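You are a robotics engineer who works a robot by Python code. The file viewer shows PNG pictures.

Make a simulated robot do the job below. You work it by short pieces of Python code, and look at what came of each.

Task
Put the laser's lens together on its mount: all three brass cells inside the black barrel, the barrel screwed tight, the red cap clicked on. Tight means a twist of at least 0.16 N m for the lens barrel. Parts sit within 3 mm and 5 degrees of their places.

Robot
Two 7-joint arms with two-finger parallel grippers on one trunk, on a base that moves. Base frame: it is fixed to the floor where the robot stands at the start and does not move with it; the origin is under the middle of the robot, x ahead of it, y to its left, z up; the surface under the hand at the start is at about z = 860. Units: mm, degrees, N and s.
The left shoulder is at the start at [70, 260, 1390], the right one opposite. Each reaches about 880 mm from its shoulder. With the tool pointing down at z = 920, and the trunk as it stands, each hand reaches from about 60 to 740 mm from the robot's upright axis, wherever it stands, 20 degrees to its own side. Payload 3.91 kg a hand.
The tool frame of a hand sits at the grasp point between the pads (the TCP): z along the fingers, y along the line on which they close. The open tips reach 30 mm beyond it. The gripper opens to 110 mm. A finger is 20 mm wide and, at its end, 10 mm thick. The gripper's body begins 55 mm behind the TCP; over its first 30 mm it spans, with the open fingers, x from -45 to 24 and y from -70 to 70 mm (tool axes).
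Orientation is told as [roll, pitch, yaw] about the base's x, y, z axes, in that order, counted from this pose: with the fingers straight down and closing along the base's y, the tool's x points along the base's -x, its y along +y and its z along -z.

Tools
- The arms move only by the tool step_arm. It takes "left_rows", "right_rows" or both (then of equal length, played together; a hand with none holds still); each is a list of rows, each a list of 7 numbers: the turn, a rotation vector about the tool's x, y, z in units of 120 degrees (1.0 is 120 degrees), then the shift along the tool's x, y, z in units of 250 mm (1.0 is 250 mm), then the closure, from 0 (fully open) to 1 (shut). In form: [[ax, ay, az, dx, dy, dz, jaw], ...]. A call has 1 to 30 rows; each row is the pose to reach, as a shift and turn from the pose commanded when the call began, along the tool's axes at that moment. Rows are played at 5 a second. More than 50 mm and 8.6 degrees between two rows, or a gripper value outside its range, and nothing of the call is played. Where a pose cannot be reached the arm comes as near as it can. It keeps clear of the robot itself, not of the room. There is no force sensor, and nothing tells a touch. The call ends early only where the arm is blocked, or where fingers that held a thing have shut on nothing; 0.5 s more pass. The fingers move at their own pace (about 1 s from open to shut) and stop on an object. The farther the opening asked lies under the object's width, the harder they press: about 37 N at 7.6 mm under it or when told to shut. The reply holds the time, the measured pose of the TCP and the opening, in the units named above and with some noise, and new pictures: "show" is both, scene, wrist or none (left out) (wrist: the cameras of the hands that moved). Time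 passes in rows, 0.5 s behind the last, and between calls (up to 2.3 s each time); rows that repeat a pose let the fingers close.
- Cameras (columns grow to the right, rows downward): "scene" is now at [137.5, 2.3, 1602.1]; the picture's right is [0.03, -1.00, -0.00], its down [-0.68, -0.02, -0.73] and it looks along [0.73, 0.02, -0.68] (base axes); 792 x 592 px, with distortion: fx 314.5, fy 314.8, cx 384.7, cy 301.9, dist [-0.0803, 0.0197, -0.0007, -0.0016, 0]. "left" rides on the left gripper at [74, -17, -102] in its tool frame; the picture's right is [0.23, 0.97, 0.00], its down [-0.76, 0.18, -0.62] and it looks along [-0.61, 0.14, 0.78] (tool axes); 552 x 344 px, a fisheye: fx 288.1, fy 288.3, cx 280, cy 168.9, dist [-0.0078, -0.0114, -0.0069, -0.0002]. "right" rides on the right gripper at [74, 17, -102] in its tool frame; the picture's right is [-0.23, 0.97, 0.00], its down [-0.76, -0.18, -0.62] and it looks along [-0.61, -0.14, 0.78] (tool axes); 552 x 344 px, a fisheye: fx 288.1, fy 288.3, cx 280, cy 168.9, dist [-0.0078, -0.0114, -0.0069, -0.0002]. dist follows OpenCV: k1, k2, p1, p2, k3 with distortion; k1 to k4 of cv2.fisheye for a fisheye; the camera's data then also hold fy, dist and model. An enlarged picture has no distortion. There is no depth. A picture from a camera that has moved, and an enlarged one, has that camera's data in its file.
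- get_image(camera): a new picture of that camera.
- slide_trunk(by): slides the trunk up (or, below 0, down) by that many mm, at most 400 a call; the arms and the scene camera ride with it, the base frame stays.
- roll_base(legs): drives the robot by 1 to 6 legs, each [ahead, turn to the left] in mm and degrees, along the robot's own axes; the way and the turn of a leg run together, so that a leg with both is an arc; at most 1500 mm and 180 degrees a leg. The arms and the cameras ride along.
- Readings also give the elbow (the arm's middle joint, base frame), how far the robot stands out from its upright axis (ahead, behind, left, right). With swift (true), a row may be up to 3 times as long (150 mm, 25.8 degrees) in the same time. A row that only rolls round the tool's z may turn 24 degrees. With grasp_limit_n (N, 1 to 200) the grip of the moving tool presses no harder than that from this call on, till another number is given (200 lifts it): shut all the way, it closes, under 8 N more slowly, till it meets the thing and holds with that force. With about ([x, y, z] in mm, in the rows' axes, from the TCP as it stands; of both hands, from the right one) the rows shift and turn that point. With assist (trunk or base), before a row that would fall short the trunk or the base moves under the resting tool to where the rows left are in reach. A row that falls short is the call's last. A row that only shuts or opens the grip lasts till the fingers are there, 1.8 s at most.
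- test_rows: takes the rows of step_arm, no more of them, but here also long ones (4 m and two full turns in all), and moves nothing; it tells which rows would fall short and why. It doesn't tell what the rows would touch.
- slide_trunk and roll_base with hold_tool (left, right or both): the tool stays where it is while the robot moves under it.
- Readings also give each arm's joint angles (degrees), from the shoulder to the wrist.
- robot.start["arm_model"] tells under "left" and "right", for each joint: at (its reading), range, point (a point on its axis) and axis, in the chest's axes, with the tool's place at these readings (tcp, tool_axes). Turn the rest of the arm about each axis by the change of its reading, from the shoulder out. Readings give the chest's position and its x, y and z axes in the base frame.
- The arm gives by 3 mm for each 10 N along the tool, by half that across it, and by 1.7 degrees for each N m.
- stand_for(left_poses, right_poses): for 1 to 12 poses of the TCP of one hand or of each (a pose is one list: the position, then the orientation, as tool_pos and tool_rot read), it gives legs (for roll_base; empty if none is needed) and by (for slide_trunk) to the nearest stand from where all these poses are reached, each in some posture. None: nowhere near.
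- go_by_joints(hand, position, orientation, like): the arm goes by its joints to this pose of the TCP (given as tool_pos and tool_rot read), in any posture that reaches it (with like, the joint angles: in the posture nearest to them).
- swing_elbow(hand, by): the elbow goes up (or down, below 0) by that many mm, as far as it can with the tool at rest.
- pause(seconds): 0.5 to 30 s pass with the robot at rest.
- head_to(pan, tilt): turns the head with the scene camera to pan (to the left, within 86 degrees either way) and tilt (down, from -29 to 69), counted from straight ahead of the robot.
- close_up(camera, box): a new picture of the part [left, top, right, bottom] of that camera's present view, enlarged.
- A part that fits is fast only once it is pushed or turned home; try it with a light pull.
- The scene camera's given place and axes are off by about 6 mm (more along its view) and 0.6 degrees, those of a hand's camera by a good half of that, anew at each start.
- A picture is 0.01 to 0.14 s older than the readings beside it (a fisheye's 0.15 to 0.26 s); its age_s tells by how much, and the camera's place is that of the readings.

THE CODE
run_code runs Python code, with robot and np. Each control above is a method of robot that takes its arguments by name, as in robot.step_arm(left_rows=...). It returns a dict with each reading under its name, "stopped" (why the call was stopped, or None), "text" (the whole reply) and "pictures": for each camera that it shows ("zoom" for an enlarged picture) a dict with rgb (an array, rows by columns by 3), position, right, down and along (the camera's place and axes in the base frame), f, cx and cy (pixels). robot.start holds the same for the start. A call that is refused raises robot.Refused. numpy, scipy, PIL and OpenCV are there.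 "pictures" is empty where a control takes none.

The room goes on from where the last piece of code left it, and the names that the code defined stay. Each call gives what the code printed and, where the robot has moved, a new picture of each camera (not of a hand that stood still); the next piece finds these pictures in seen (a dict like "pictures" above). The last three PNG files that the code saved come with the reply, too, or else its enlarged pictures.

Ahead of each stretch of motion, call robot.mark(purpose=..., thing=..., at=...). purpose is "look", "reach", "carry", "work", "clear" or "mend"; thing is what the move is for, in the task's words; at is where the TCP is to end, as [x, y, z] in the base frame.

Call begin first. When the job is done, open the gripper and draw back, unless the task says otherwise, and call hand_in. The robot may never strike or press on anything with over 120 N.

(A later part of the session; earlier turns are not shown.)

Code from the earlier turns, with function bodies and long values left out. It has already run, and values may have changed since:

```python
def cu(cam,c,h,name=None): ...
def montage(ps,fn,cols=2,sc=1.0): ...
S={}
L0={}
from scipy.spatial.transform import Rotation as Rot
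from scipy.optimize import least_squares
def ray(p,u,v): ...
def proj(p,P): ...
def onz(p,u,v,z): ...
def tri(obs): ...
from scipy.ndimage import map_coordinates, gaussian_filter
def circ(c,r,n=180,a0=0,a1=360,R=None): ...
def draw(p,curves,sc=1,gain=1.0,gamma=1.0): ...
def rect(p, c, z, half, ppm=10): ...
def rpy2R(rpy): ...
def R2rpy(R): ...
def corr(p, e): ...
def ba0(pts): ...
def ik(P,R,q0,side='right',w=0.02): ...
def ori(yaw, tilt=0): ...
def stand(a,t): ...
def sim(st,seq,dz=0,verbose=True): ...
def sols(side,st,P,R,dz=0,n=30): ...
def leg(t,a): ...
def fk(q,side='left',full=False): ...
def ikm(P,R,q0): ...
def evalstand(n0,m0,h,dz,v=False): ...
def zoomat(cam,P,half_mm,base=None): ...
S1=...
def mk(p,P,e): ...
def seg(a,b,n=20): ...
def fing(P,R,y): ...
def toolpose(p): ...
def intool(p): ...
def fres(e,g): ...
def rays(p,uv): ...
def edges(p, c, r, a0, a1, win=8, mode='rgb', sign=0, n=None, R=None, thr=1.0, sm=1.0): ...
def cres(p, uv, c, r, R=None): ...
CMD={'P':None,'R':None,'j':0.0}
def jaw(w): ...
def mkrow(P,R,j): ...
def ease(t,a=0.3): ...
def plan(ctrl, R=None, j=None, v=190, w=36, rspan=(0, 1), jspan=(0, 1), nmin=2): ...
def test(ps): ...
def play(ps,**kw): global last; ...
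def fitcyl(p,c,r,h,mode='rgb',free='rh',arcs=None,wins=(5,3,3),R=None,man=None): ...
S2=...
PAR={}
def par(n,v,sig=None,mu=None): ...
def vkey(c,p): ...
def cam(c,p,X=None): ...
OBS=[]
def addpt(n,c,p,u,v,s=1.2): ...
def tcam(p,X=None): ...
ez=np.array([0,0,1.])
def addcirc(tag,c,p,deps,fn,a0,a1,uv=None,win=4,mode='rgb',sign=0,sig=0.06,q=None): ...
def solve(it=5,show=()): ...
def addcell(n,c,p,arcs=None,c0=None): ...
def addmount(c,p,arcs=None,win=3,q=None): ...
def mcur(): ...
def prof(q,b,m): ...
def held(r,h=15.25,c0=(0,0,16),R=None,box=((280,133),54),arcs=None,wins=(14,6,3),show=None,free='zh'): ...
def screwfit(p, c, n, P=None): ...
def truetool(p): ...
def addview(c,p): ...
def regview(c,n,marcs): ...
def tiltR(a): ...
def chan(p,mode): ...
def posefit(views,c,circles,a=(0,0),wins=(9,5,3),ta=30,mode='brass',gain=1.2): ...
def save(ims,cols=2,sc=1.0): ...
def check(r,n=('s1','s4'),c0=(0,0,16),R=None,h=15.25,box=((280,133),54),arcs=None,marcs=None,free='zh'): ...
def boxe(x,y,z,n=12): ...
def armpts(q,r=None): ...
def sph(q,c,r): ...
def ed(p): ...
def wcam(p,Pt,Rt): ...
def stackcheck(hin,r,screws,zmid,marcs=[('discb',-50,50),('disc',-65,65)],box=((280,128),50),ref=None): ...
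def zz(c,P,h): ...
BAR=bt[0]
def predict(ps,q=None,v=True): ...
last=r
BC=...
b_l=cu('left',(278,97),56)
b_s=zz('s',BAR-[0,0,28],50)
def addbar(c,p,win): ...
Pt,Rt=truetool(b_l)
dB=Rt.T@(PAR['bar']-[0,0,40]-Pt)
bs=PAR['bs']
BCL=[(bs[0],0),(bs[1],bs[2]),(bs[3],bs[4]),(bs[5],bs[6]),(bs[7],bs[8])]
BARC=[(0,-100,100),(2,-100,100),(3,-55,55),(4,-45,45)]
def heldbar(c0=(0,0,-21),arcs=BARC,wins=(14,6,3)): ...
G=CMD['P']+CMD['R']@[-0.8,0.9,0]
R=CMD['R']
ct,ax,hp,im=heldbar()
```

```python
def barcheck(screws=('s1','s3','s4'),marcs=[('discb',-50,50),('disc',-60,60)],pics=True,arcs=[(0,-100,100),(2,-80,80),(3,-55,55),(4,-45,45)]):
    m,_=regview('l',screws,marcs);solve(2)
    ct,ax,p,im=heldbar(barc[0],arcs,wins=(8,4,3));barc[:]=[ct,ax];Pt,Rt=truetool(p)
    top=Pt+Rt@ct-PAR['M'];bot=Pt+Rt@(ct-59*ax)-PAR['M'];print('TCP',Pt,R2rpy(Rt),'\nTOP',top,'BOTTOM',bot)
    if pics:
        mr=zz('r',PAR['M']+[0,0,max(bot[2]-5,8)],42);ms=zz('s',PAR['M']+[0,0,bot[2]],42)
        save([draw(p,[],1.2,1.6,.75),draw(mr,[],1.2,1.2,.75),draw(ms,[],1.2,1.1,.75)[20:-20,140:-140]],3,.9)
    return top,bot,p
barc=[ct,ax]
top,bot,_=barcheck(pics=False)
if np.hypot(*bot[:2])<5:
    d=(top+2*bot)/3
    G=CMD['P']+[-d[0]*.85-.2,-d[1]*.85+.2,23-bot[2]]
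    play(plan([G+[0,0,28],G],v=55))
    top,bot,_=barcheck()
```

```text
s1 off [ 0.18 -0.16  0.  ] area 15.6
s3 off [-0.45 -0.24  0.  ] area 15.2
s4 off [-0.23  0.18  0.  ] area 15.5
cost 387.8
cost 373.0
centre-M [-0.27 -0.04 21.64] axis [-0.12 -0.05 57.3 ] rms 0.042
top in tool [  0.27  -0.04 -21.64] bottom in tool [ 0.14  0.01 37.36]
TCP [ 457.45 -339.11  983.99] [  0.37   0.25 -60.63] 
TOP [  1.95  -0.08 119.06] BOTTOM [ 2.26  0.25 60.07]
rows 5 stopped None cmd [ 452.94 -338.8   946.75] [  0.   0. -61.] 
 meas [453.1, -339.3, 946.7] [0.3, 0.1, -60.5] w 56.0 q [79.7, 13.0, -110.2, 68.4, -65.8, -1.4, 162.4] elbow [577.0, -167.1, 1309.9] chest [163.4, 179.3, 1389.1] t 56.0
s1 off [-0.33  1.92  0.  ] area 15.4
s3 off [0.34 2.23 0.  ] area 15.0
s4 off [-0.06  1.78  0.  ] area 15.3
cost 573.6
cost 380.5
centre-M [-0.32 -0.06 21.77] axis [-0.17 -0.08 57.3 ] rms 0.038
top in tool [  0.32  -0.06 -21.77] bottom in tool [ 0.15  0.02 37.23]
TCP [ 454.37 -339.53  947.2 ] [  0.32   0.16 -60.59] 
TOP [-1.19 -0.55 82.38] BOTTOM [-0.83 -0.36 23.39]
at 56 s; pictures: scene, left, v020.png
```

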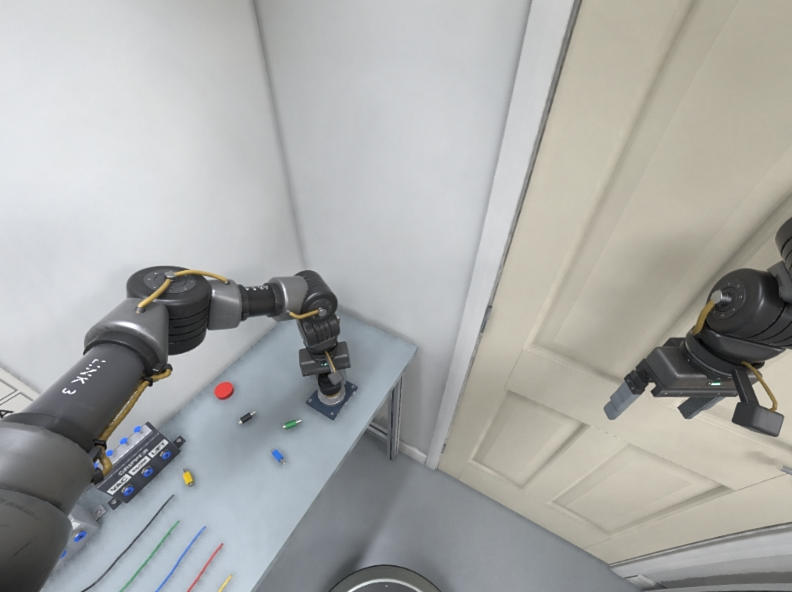

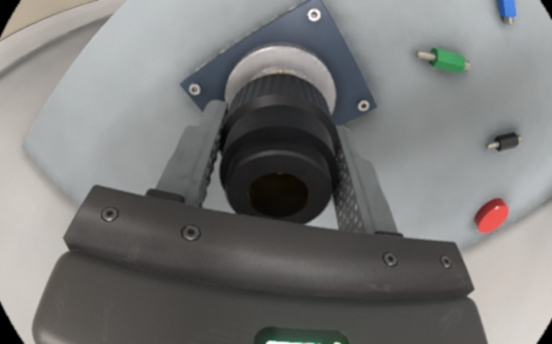

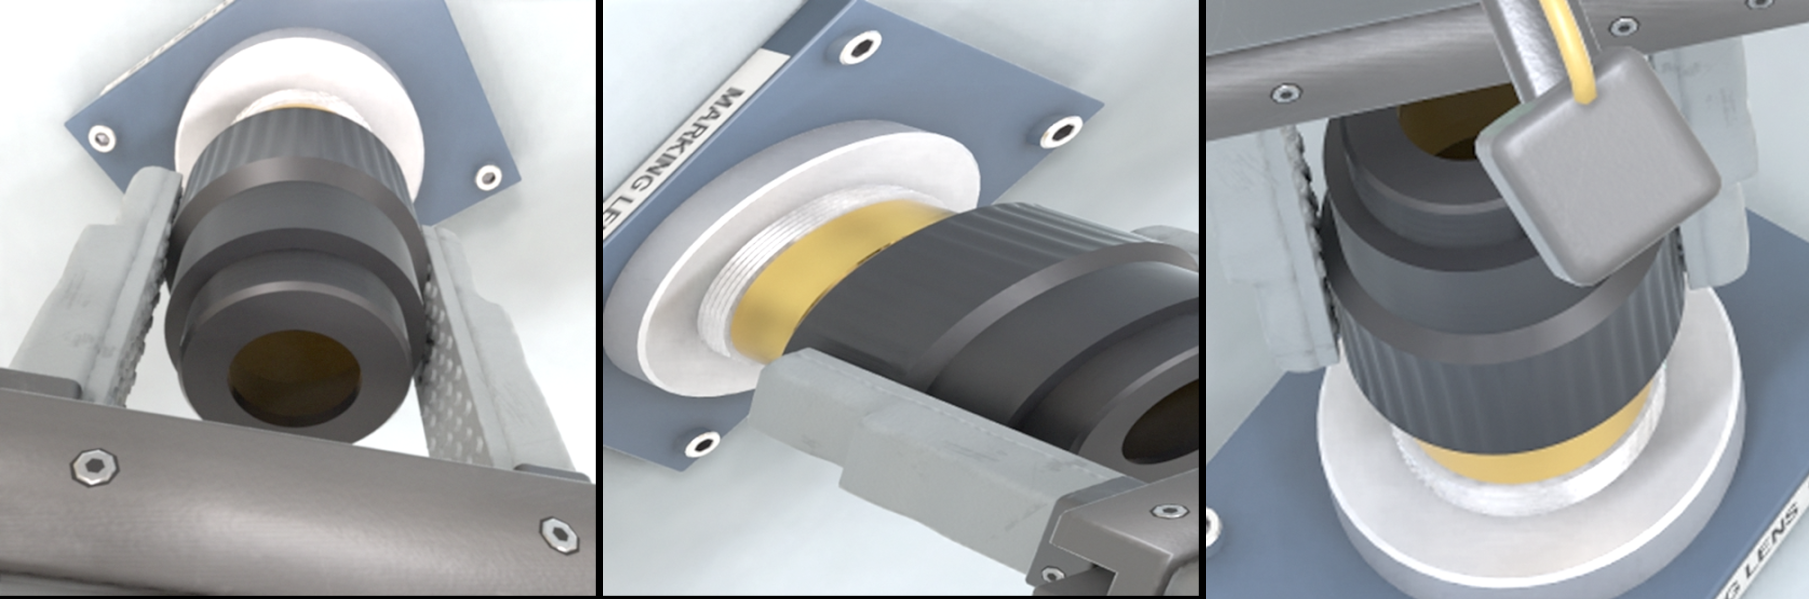

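```python
G=CMD['P']+[0.7,0.3,4-bot[2]]
play(plan([G+[0,0,16],G],v=35))
top,bot,_=barcheck()
```

```text
rows 4 stopped None cmd [ 453.64 -338.5   927.36] [  0.   0. -61.] 
 meas [454.9, -341.2, 927.9] [0.3, 0.1, -60.5] w 56.0 q [76.6, 12.6, -107.9, 65.0, -66.0, -3.3, 159.2] elbow [570.8, -162.6, 1291.9] chest [161.9, 180.7, 1387.8] t 57.2
s1 off [-0.21  0.5   0.  ] area 15.8
s3 off [-0.39  0.48  0.  ] area 15.3
s4 off [-0.42  0.61  0.  ] area 15.5
cost 439.8
cost 383.6
centre-M [-0.07  0.   21.34] axis [ 0.03  0.04 57.3 ] rms 0.027
top in tool [  0.07   0.   -21.34] bottom in tool [ 0.1  -0.04 37.66]
TCP [ 455.86 -339.01  927.27] [  0.33   0.3  -60.59] 
TOP [ 0.53 -0.29 62.02] BOTTOM [0.63 0.14 3.02]
at 57 s; pictures: scene, left, v021.png
```

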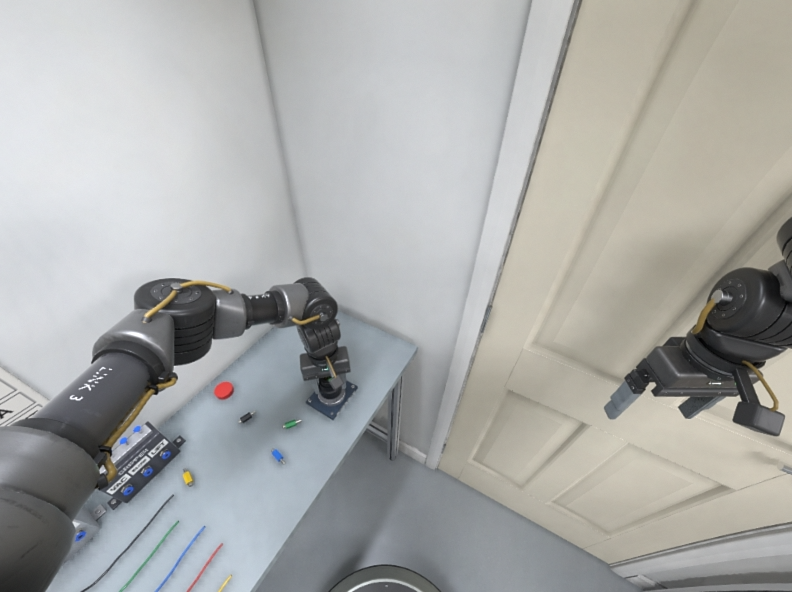

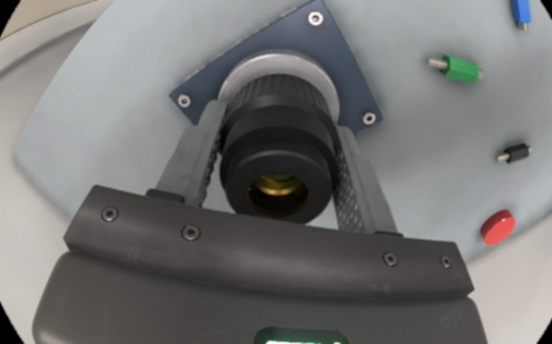

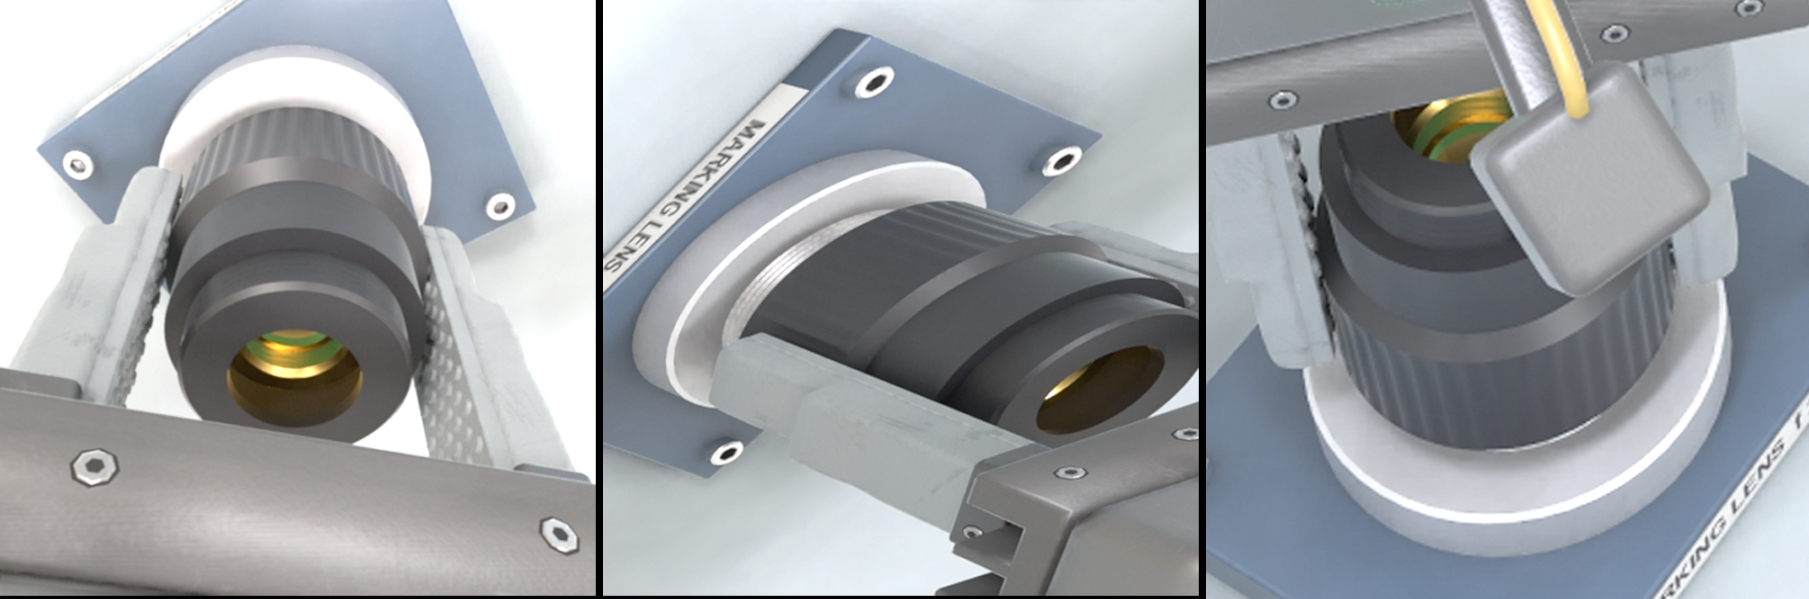

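```python
G=CMD['P']+[-0.4,0,0];R=CMD['R']
play([(G-[0,0,d],R,1.0) for d in (1.5,4,6.5,8.5)])
top,bot,pb0=barcheck()
```

```text
rows 4 stopped None cmd [ 453.24 -338.5   918.86] [  0.   0. -61.] 
 meas [453.7, -339.7, 925.8] [0.1, -0.1, -60.5] w 56.0 q [76.2, 12.4, -108.0, 64.4, -65.6, -3.5, 158.8] elbow [571.1, -165.6, 1289.7] chest [162.2, 181.0, 1388.0] t 58.1
s1 off [-1.02  0.2   0.  ] area 15.9
s3 off [-1.11  0.21  0.  ] area 15.3
s4 off [-1.06  0.36  0.  ] area 15.4
cost 498.0
cost 387.7
centre-M [ 0.79  0.14 20.95] axis [ 0.13  0.24 57.3 ] rms 0.043
top in tool [ -0.79   0.14 -20.95] bottom in tool [-0.65 -0.11 38.05]
TCP [ 455.04 -338.4   925.18] [  0.07   0.05 -60.66] 
TOP [ 0.35 -0.24 59.54] BOTTOM [ 0.1  -0.16  0.54]
at 58 s; pictures: scene, v022.png
```

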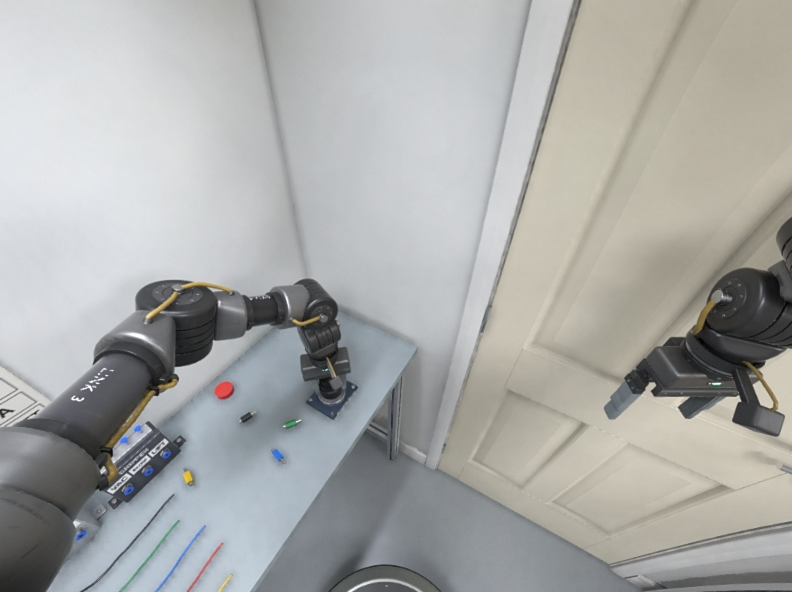

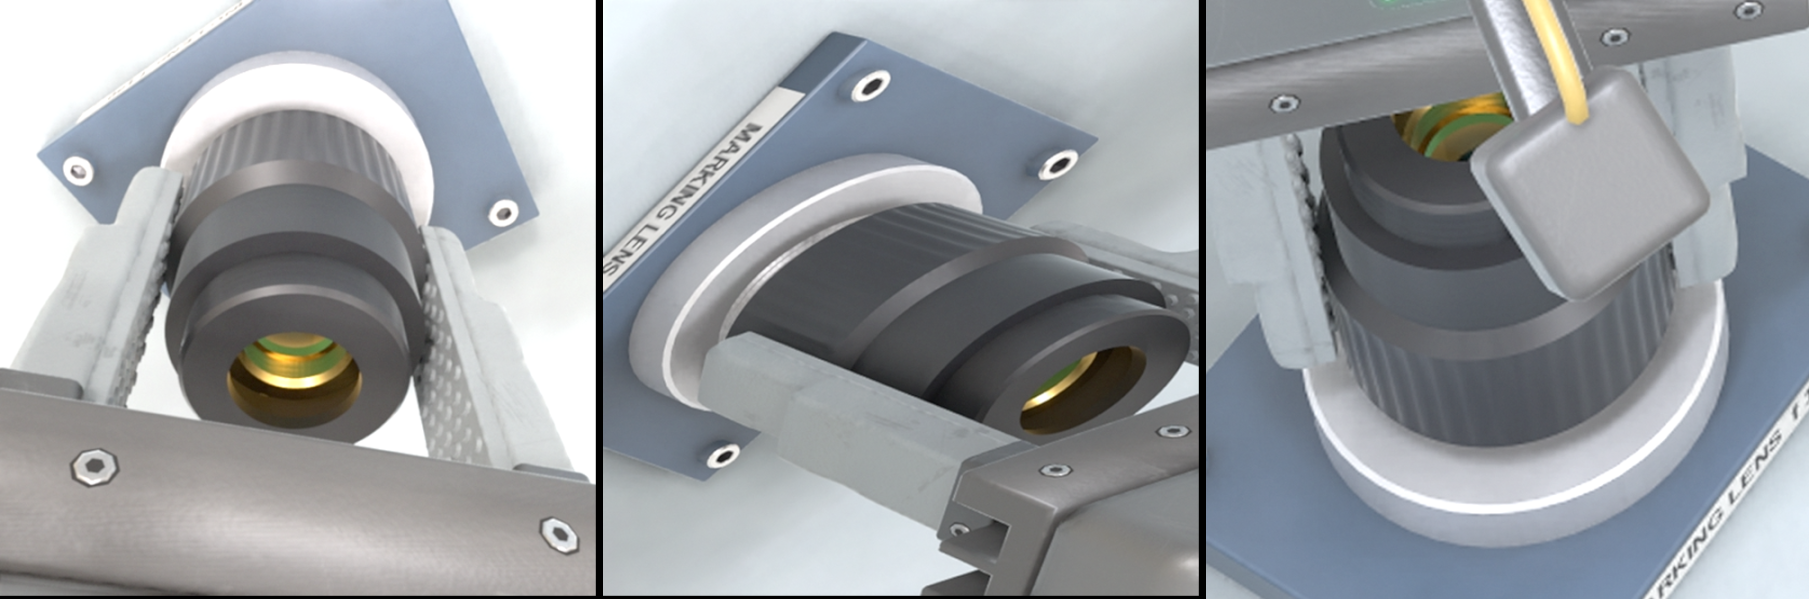

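```python
robot.mark(purpose='work',thing='black barrel',at=[455,-339,919])
def twist(angs,dzs,j=1.0,dxy=(0,0),**kw):
    # clockwise seen from above for positive angles; dz in the base frame
    global last
    js=j if hasattr(j,'__len__') else [j]*len(angs)
    rows=[[0,0,float(a)/120,*[float(v) for v in CMD['R'].T@np.array([dxy[0],dxy[1],dz])/250],float(jj)] for a,dz,jj in zip(angs,dzs,js)]
    r=robot.step_arm(left_rows=rows,**kw);last=r
    CMD['P']=CMD['P']+[dxy[0],dxy[1],dzs[-1]];CMD['R']=CMD['R']@Rot.from_euler('z',angs[-1],degrees=True).as_matrix();CMD['j']=js[-1]
    print('rows',len(rows),'stopped',r['stopped'],'cmd',CMD['P'],R2rpy(CMD['R']),'\n meas',r['left_tool_pos'],r['left_tool_rot'],'w',r['left_grip_width'],'q',r['left_joint angles'],'t',r['clock'])
    if r['stopped']: print(r['text'])
angs=[3,11,25,41,57,73,89,104,115,120]
twist(angs,[3.0]*len(angs))
top,bot,pb1=barcheck(screws=('s1','s2'))
```

```text
rows 10 stopped None cmd [ 453.24 -338.5   921.86] [  0.   0. 179.] 
 meas [453.8, -338.9, 923.6] [0.1, 0.2, 179.2] w 55.8 q [83.9, 9.1, -127.4, 69.1, -51.8, 6.9, 49.6] t 60.5
s1 off [ 1.38 -0.19  0.  ] area 12.5
s2 off [-1.19 -0.21  0.  ] area 15.4
cost 476.8
cost 490.2
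centre-M [ 0.83  0.09 21.67] axis [ 0.09  0.05 57.3 ] rms 0.032
top in tool [ -0.83   0.09 -21.67] bottom in tool [-0.73  0.03 37.33]
TCP [ 455.75 -338.18  924.45] [  0.03   0.34 179.35] 
TOP [-0.43  0.6  59.69] BOTTOM [0.02 0.61 0.69]
at 60 s; pictures: scene, left, v023.png
```

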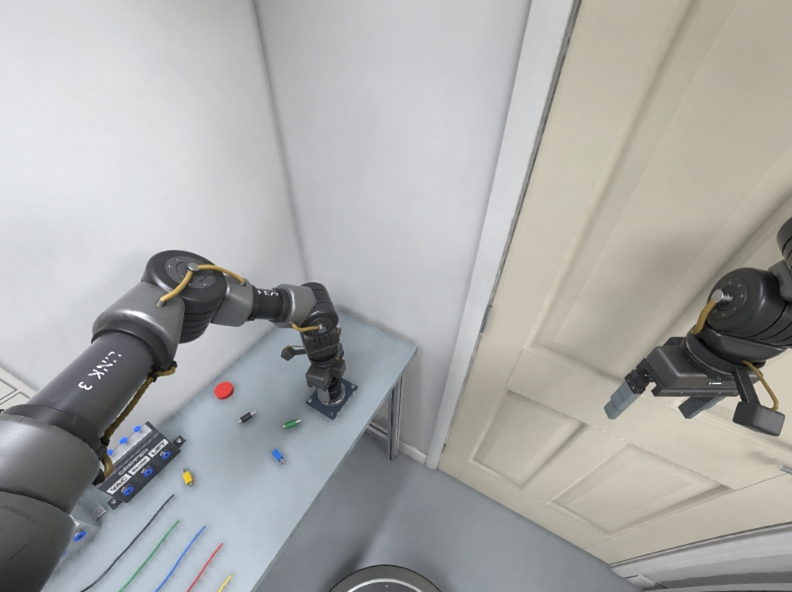

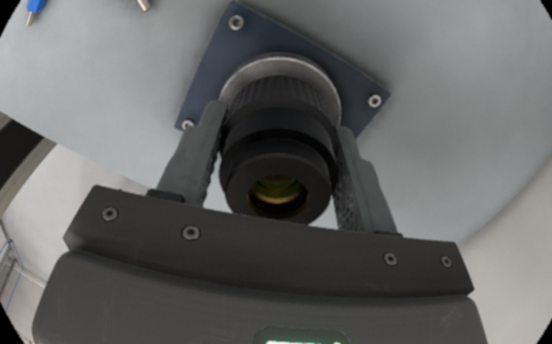

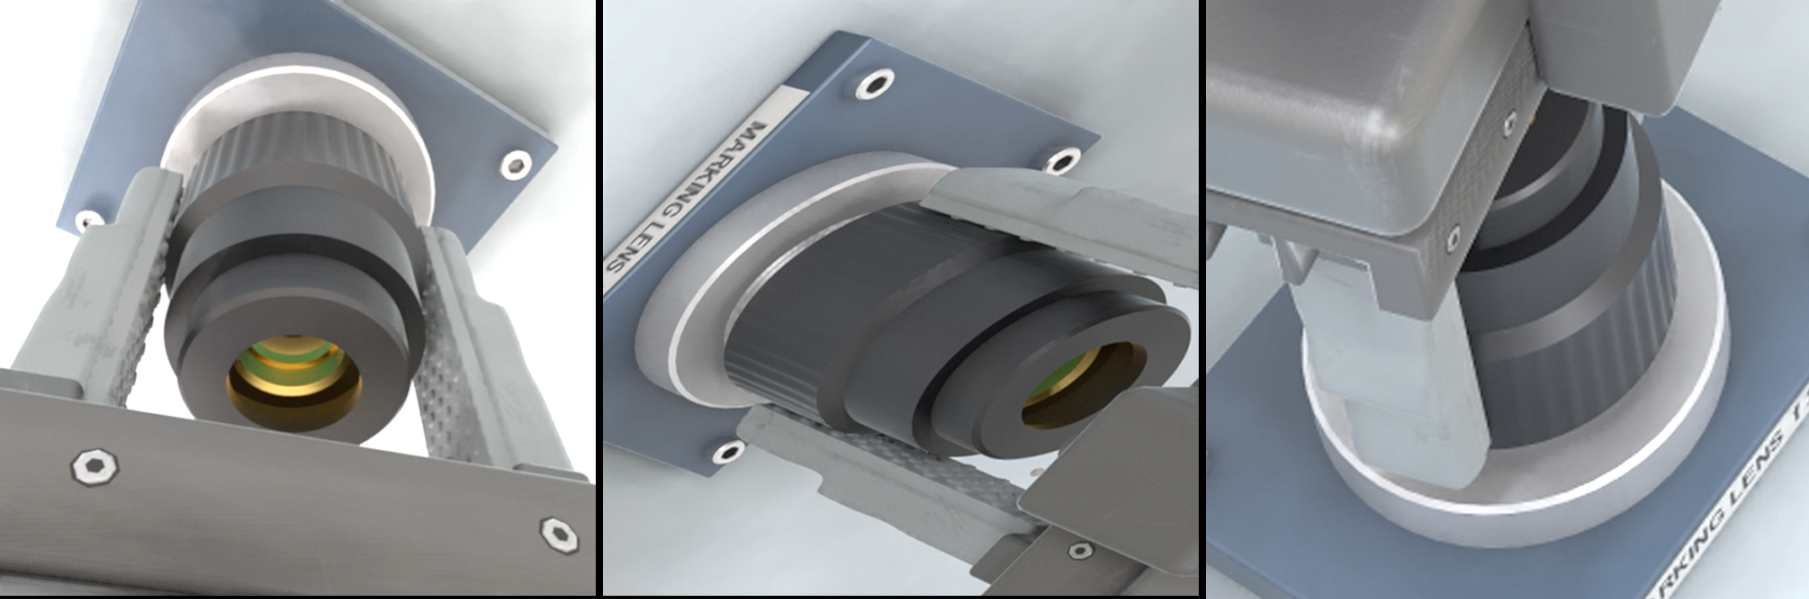

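```python
def dropview(k): OBS[:]=[o for o in OBS if not(len(o[0])>2 and o[0][2]==k)];PAR[k][:]=0
dropview(vkey('l',pb1));solve(2)
base=seen['left'];print({k:proj(cam('l',base),PAR[k])[0] for k in('s1','s2','s3','s4')})
_sf=screwfit
def screwfit(p,c,n,P=None):
    import io,contextlib
    b=io.StringIO()
    with contextlib.redirect_stdout(b): uv,im=_sf(p,c,n,P)
    s=b.getvalue()
    if uv is None or not 14.2<float(s.split()[-1])<16.6: print('reject',c,s.strip());return None,im
    return uv,im
def visscrews():
    base=robot.get_image(camera='left')['pictures']['left'];out=[]
    for k in('s1','s2','s3','s4'):
        u,v=proj(cam('l',base),PAR[k])[0]
        if 3<v<62 or (v<135 and (u<180 or u>365)) or (v<95 and (u<215 or u>340)): out.append(k)
    return out
def barfull(rarcs=[(4,-50,40),(2,-45,45),(0,-60,60)],sarcs=None,pic=True):
    top,bot,p=barcheck(visscrews(),[('discb',-45,45),('disc',-55,55)],pics=False)
    regview('r',('s1','s3','s4'),[('discb',-40,40),('disc',-50,50)]);solve(2)
    mr=zz('r',PAR['M']+[0,0,18],42)
    c,R_,ims=posefit([(cam('l',p),[(0,-100,100),(2,-80,80),(3,-55,55),(4,-45,45)]),(cam('r',mr),rarcs)],PAR['M']+top,BCL,wins=(5,3,3),mode='log',gain=1.8)
    print('two views: bottom',c-59*R_[:,2]-PAR['M'])
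    if pic: save(ims)
    return c-PAR['M'],p,mr
print(visscrews());c,pb1,mr1=barfull()
```

```text
cost 388.0
{'s1': array([234.92,  25.22]), 's2': array([375.37,  99.63]), 's3': array([313.96, 180.7 ]), 's4': array([190.15, 128.92])}
['s1', 's2']
reject l s1 off [ 1.38 -0.19  0.  ] area 12.5
cost 422.8
cost 421.9
centre-M [ 0.74  0.07 21.77] axis [ 0.07  0.06 57.3 ] rms 0.023
top in tool [ -0.74   0.07 -21.77] bottom in tool [-0.67  0.01 37.23]
TCP [ 456.69 -338.09  923.53] [  0.09   0.35 179.09] 
TOP [ 0.69  0.62 58.55] BOTTOM [ 1.13  0.58 -0.45]
cost 472.4
cost 421.5
centre-M [ 0.98  0.53 59.03] axis [-0.22 -0.09 57.3 ] rms 0.091
two views: bottom [1.2  0.63 0.03]
at 60 s; pictures: v024.png
```

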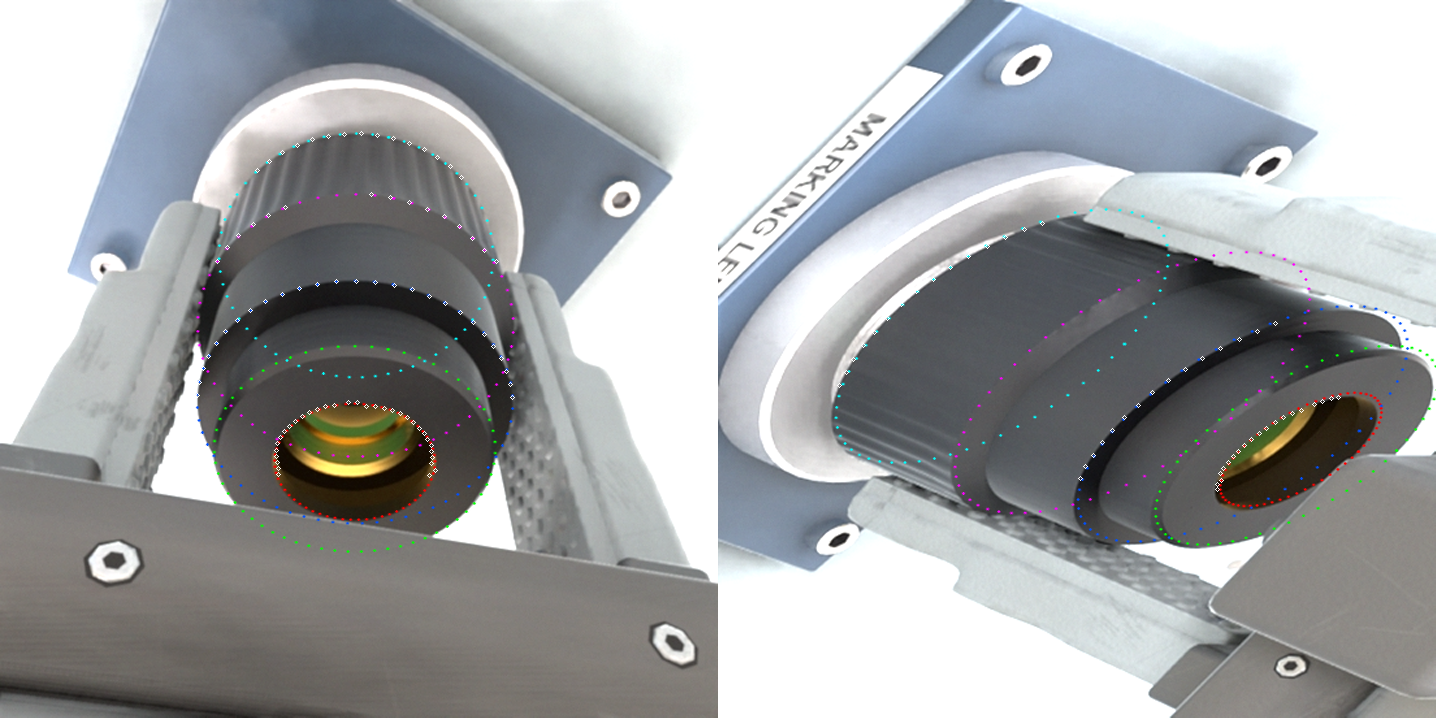

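```python
dropview(vkey('l',pb1));dropview(vkey('r',mr1));solve(2)
def sideh(screws=('s3','s4','s1'),arcs=[(4,-40,40),(2,-40,40),(0,-60,60)],z0=58):
    regview('r',screws,[('discb',-35,35),('disc',-45,45)]);solve(2)
    mr=zz('r',PAR['M']+[0,0,18],42);q=cam('r',mr);z=z0
    for w in (10,4,3):
        Es=[(k,edges(q,PAR['M']+[0,0,z+BCL[k][1]],BCL[k][0],a0,a1,w,'log')) for k,a0,a1 in arcs]
        s=least_squares(lambda x:np.concatenate([cres(q,e,PAR['M']+[0,0,x[0]+BCL[k][1]],BCL[k][0]) for k,e in Es if len(e)]),[z],loss='soft_l1',f_scale=.1);z=s.x[0]
    print('side view: top %.2f bottom %.2f rms %.2f'%(z,z-59,np.sqrt(np.median(s.fun**2))))
    return z,mr,draw(q,[circ(PAR['M']+[0,0,z+dz],r,60) for r,dz in BCL],1.3,1.3,.75)
z,mr1,im=sideh(('s3','s4'))
def ramp(A,step=20):
    n=int(np.ceil(abs(A)/step/0.8));return list(A*ease(np.arange(1,n+1)/n,.2))
angs=ramp(212,18);print(np.round(angs))
rows=[[0,0,a/120,0,0,1.5*a/212/250,1] for a in angs];t=robot.test_rows(left_rows=rows)['text'];print(t)
if 'short' not in t:
    try: twist(angs,[-1.5*a/212 for a in angs])
    except robot.Refused as e:
        print(e);twist(angs,[-1.0]*len(angs))
    z,mr2,im=sideh(z0=57,arcs=[(4,-20,40),(2,-10,40),(0,-60,60)])
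    ct,ax,pb2,im2=heldbar(barc[0],[(0,-100,100),(2,-80,80),(3,-55,55),(4,-45,45)],(8,4,3));save([im2,im])
```

```text
cost 387.7
cost 419.6
cost 388.6
side view: top 59.61 bottom 0.61 rms 0.03
[  3.  12.  26.  44.  62.  80.  97. 115. 132. 150. 168. 186. 200. 209. 212.]
every row is in reach
rows 15 stopped None cmd [ 453.24 -338.5   920.36] [  0.   0. -33.] 
 meas [453.7, -339.2, 921.7] [-0.1, 0.0, -33.1] w 55.8 q [86.3, 7.2, -134.7, 70.3, -45.5, 10.2, -158.3] t 63.8
cost 432.3
cost 390.1
side view: top 58.53 bottom -0.47 rms 0.04
centre-M [ 0.81 -0.04 21.98] axis [ 0.24 -0.01 57.3 ] rms 0.048
top in tool [ -0.81  -0.04 -21.98] bottom in tool [-0.57 -0.03 37.02]
at 64 s; pictures: scene, left, v025.png
```

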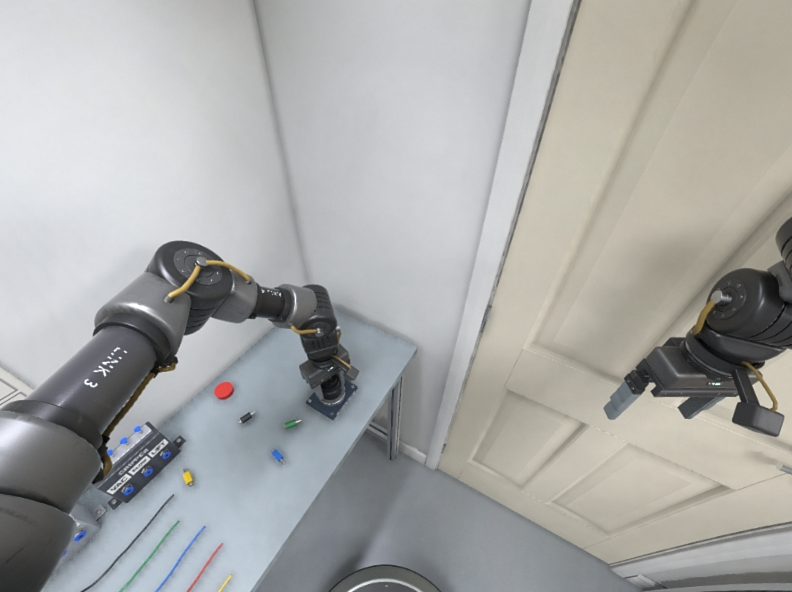

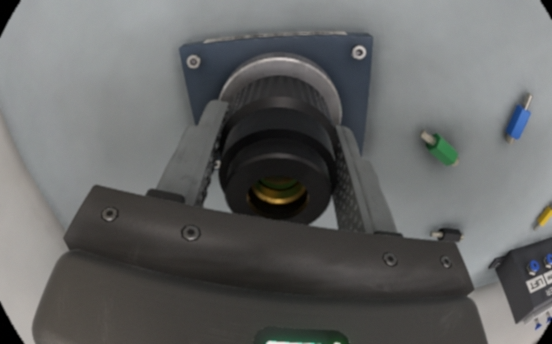

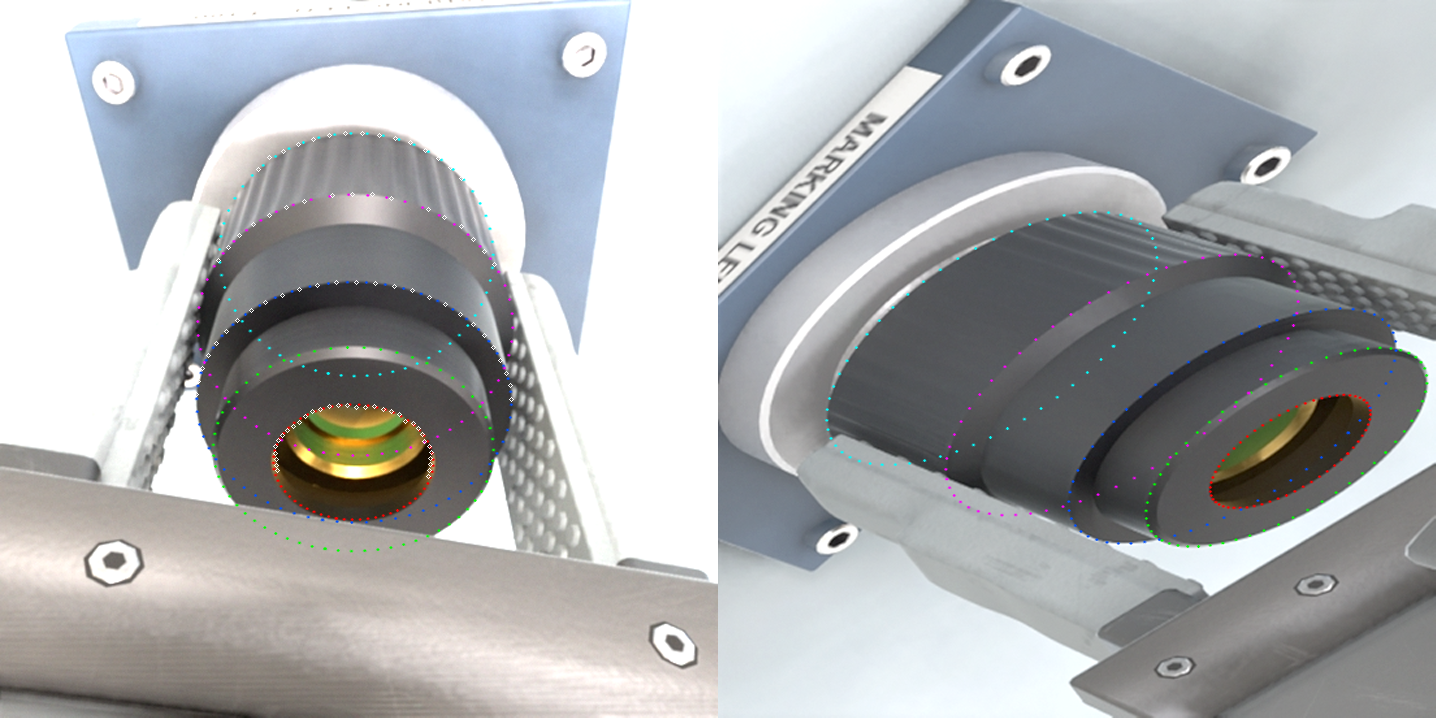

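```python
def knurl(p,c0=None):
    Rd=ori(0);q=wcam(p,PAR['M'],Rd)
    c,R_,_=posefit([(q,[(0,-100,100),(2,-80,80),(3,-55,55),(4,-45,45)])],PAR['M']+Rd@np.array(barc[0] if c0 is None else c0),BCL,wins=(10,5,3),mode='log')
    v=q['position']-c;az=np.degrees(np.arctan2(v[1],v[0]));a=np.arange(-70,70,.125);rows=[]
    for dz in np.linspace(-35,-57,90):
        t=np.radians(-167+a);P=c+np.stack([28.3*np.cos(t),28.3*np.sin(t),0*t+dz],1)@R_.T;uv=proj(q,P)
        rows.append(map_coordinates(p['rgb'].astype(float).mean(2),[uv[:,1],uv[:,0]],order=1))
    S_=np.log(np.array(rows)+3);S_=S_-gaussian_filter(S_,(0,40));pr=S_.mean(0)
    ns=np.arange(20,80);F_=[np.sum(pr*np.hanning(len(a))*np.exp(-1j*n*np.radians(a))) for n in ns];n=ns[np.argmax(np.abs(F_))]
    return np.repeat(np.clip(128+S_*700,0,255).astype(np.uint8)[...,None],3,2),pr,n
K=[knurl(p) for p in (hp,pb0,pb1,pb2)];print([k[2] for k in K])
c,p,mr=barfull(rarcs=[(4,-20,60),(2,-10,60),(0,-60,60)])
save([k[0] for k in K],1)
```

```text
centre-M [-0.22  0.02 21.68] axis [-0.09 -0.08 57.3 ] rms 0.006
centre-M [ 0.82  0.15 20.91] axis [ 0.15  0.24 57.3 ] rms 0.043
centre-M [ 0.8   0.07 21.67] axis [ 0.07  0.04 57.3 ] rms 0.025
centre-M [ 0.81 -0.04 21.99] axis [ 0.23 -0.   57.3 ] rms 0.045
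[np.int64(38), np.int64(37), np.int64(37), np.int64(38)]
cost 504.5
cost 464.9
centre-M [ 0.79 -0.02 22.  ] axis [ 0.24  0.02 57.3 ] rms 0.046
top in tool [ -0.79  -0.02 -22.  ] bottom in tool [-0.54 -0.05 37.  ]
TCP [ 454.95 -338.67  922.79] [ -0.26   0.07 -32.94] 
TOP [ 0.52 -0.32 58.07] BOTTOM [ 0.09 -0.39 -0.93]
cost 462.3
cost 462.3
centre-M [ 0.24 -0.19 58.51] axis [ 0.22  0.06 57.3 ] rms 0.047
two views: bottom [ 0.01 -0.25 -0.49]
at 64 s; pictures: v026.png, v027.png
```

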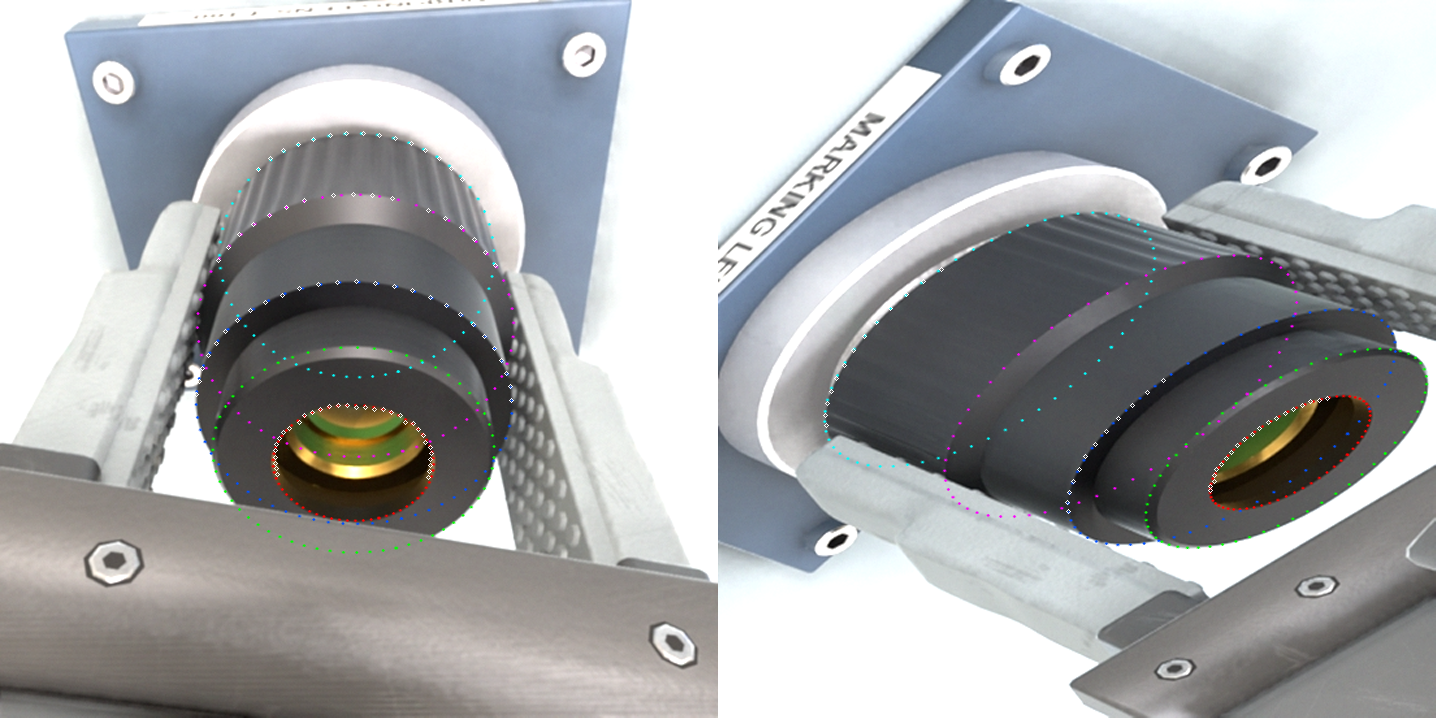

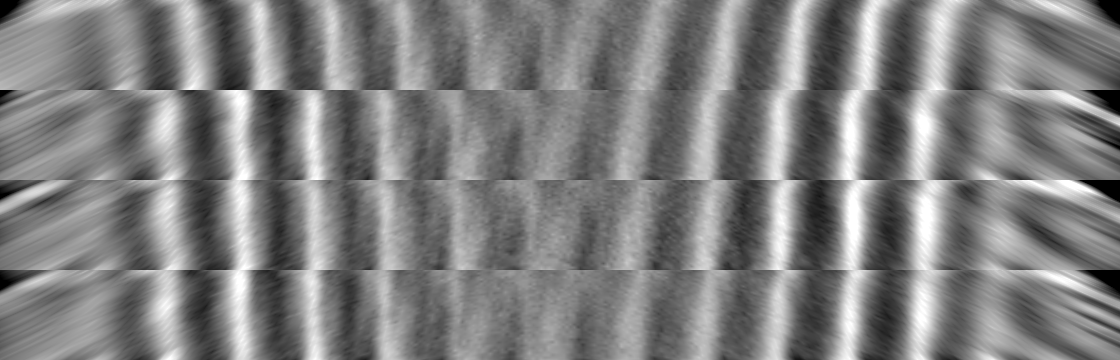

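```python
dropview(vkey('l',p));solve(2)
twist([0,0],[2.0,2.0],j=[1.0,jaw(70)])
if last['left_grip_width']>66:
    angs=ramp(-322,22);t=robot.test_rows(left_rows=[[0,0,a/120,0,0,0,jaw(70)] for a in angs])['text'];print(t)
    if 'short' not in t:
        twist(angs,[0]*len(angs),j=jaw(70))
        z,mr3,im=sideh(z0=58,arcs=[(4,-10,40),(2,-10,40),(0,-60,60)])
        ct,ax,pb3,im2=heldbar(barc[0],[(0,-100,100),(2,-80,80),(3,-55,55),(4,-45,45)],(12,5,3));save([im2,im])
```

```text
cost 391.4
rows 2 stopped None cmd [ 453.24 -338.5   922.36] [  0.   0. -33.] 
 meas [453.7, -339.1, 921.4] [-0.1, 0.0, -32.8] w 70.0 q [86.3, 7.2, -134.6, 70.4, -45.6, 10.1, -158.0] t 64.4
every row is in reach
rows 19 stopped None cmd [ 453.24 -338.5   922.36] [  0.   0. -71.] 
 meas [454.2, -340.2, 924.2] [0.1, 0.0, -70.7] w 70.0 q [68.6, 13.4, -89.3, 60.1, -75.7, -15.8, 139.8] t 68.6
cost 435.0
cost 392.2
side view: top 58.64 bottom -0.36 rms 0.06
centre-M [ 0.38  0.78 21.54] axis [ 0.04  0.25 57.3 ] rms 0.049
top in tool [ -0.38   0.78 -21.54] bottom in tool [-0.34  0.52 37.46]
at 69 s; pictures: scene, left, v028.png
```

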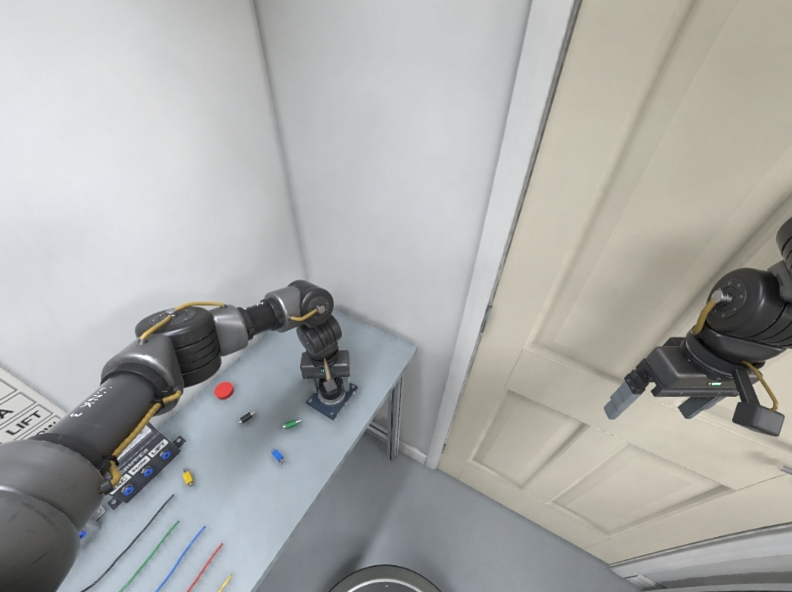

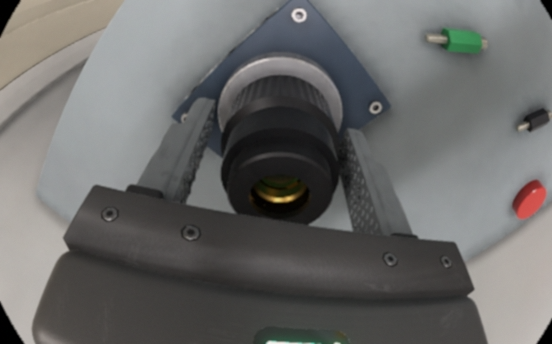

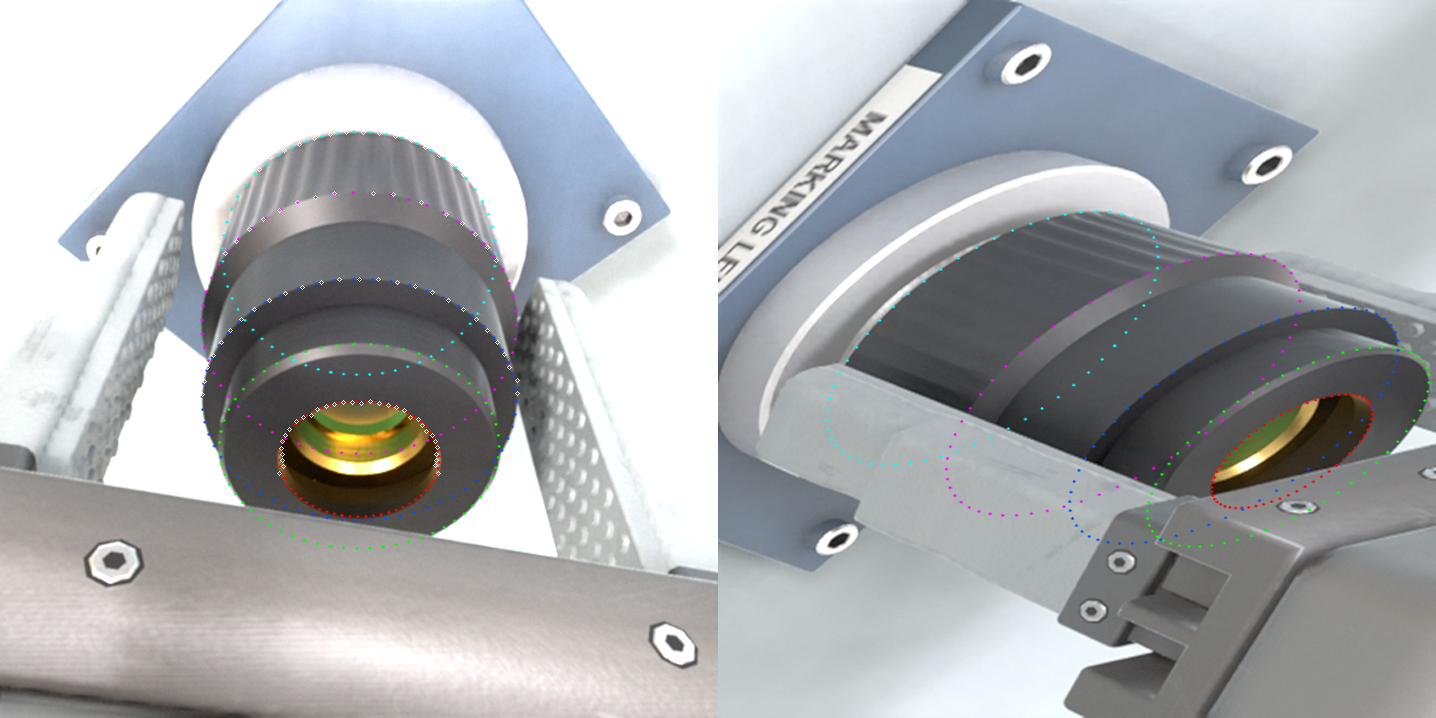

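```python
def phase(p):
    im,pr,n=knurl(p);a=np.arange(-70,70,.125);out=[]
    for lo,hi in ((-52,-16),(12,48)):
        m=(a>=lo)&(a<hi);out.append(np.degrees(np.angle(np.sum(pr[m]*np.exp(-1j*40*np.radians(a[m])))))/40)
    print('rib phase',np.round(out,2));return np.array(out),im
phase(pb2)
twist([0],[0],j=1.0)
pb4=cu('left',(280,160),92);ph4,k4=phase(pb4)
angs=ramp(150,18);twist(angs,[-1.5-2.0*a/150 for a in angs])
z,mr5,im=sideh(z0=58,arcs=[(4,-10,40),(2,-10,40),(0,-60,60)])
pb5=cu('left',(280,160),92);ph5,k5=phase(pb5)
save([draw(pb5,[],1.3,1.6,.75),im])
```

```text
centre-M [ 0.81 -0.04 21.98] axis [ 0.23 -0.01 57.3 ] rms 0.046
rib phase [ 3.98 -0.18]
rows 1 stopped None cmd [ 453.24 -338.5   922.36] [  0.   0. -71.] 
 meas [454.2, -338.6, 922.3] [0.3, 0.1, -70.5] w 56.6 q [68.5, 13.4, -89.2, 60.1, -75.8, -15.9, 140.0] t 70.2
centre-M [ 1.    0.18 22.39] axis [-0.06  0.36 57.3 ] rms 0.046
rib phase [ 2.55 -1.68]
rows 11 stopped None cmd [ 453.24 -338.5   918.86] [  0.   0. 139.] 
 meas [454.9, -338.6, 921.2] [0.0, 0.1, 139.0] w 56.6 q [82.3, 9.7, -124.5, 68.0, -54.0, 5.4, 7.3] t 72.9
cost 427.0
cost 392.8
side view: top 57.89 bottom -1.11 rms 0.04
centre-M [ 0.8  -0.04 23.07] axis [-0.01 -0.06 57.3 ] rms 0.039
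rib phase [ 1.68 -2.27]
at 73 s; pictures: scene, left, v029.png
```

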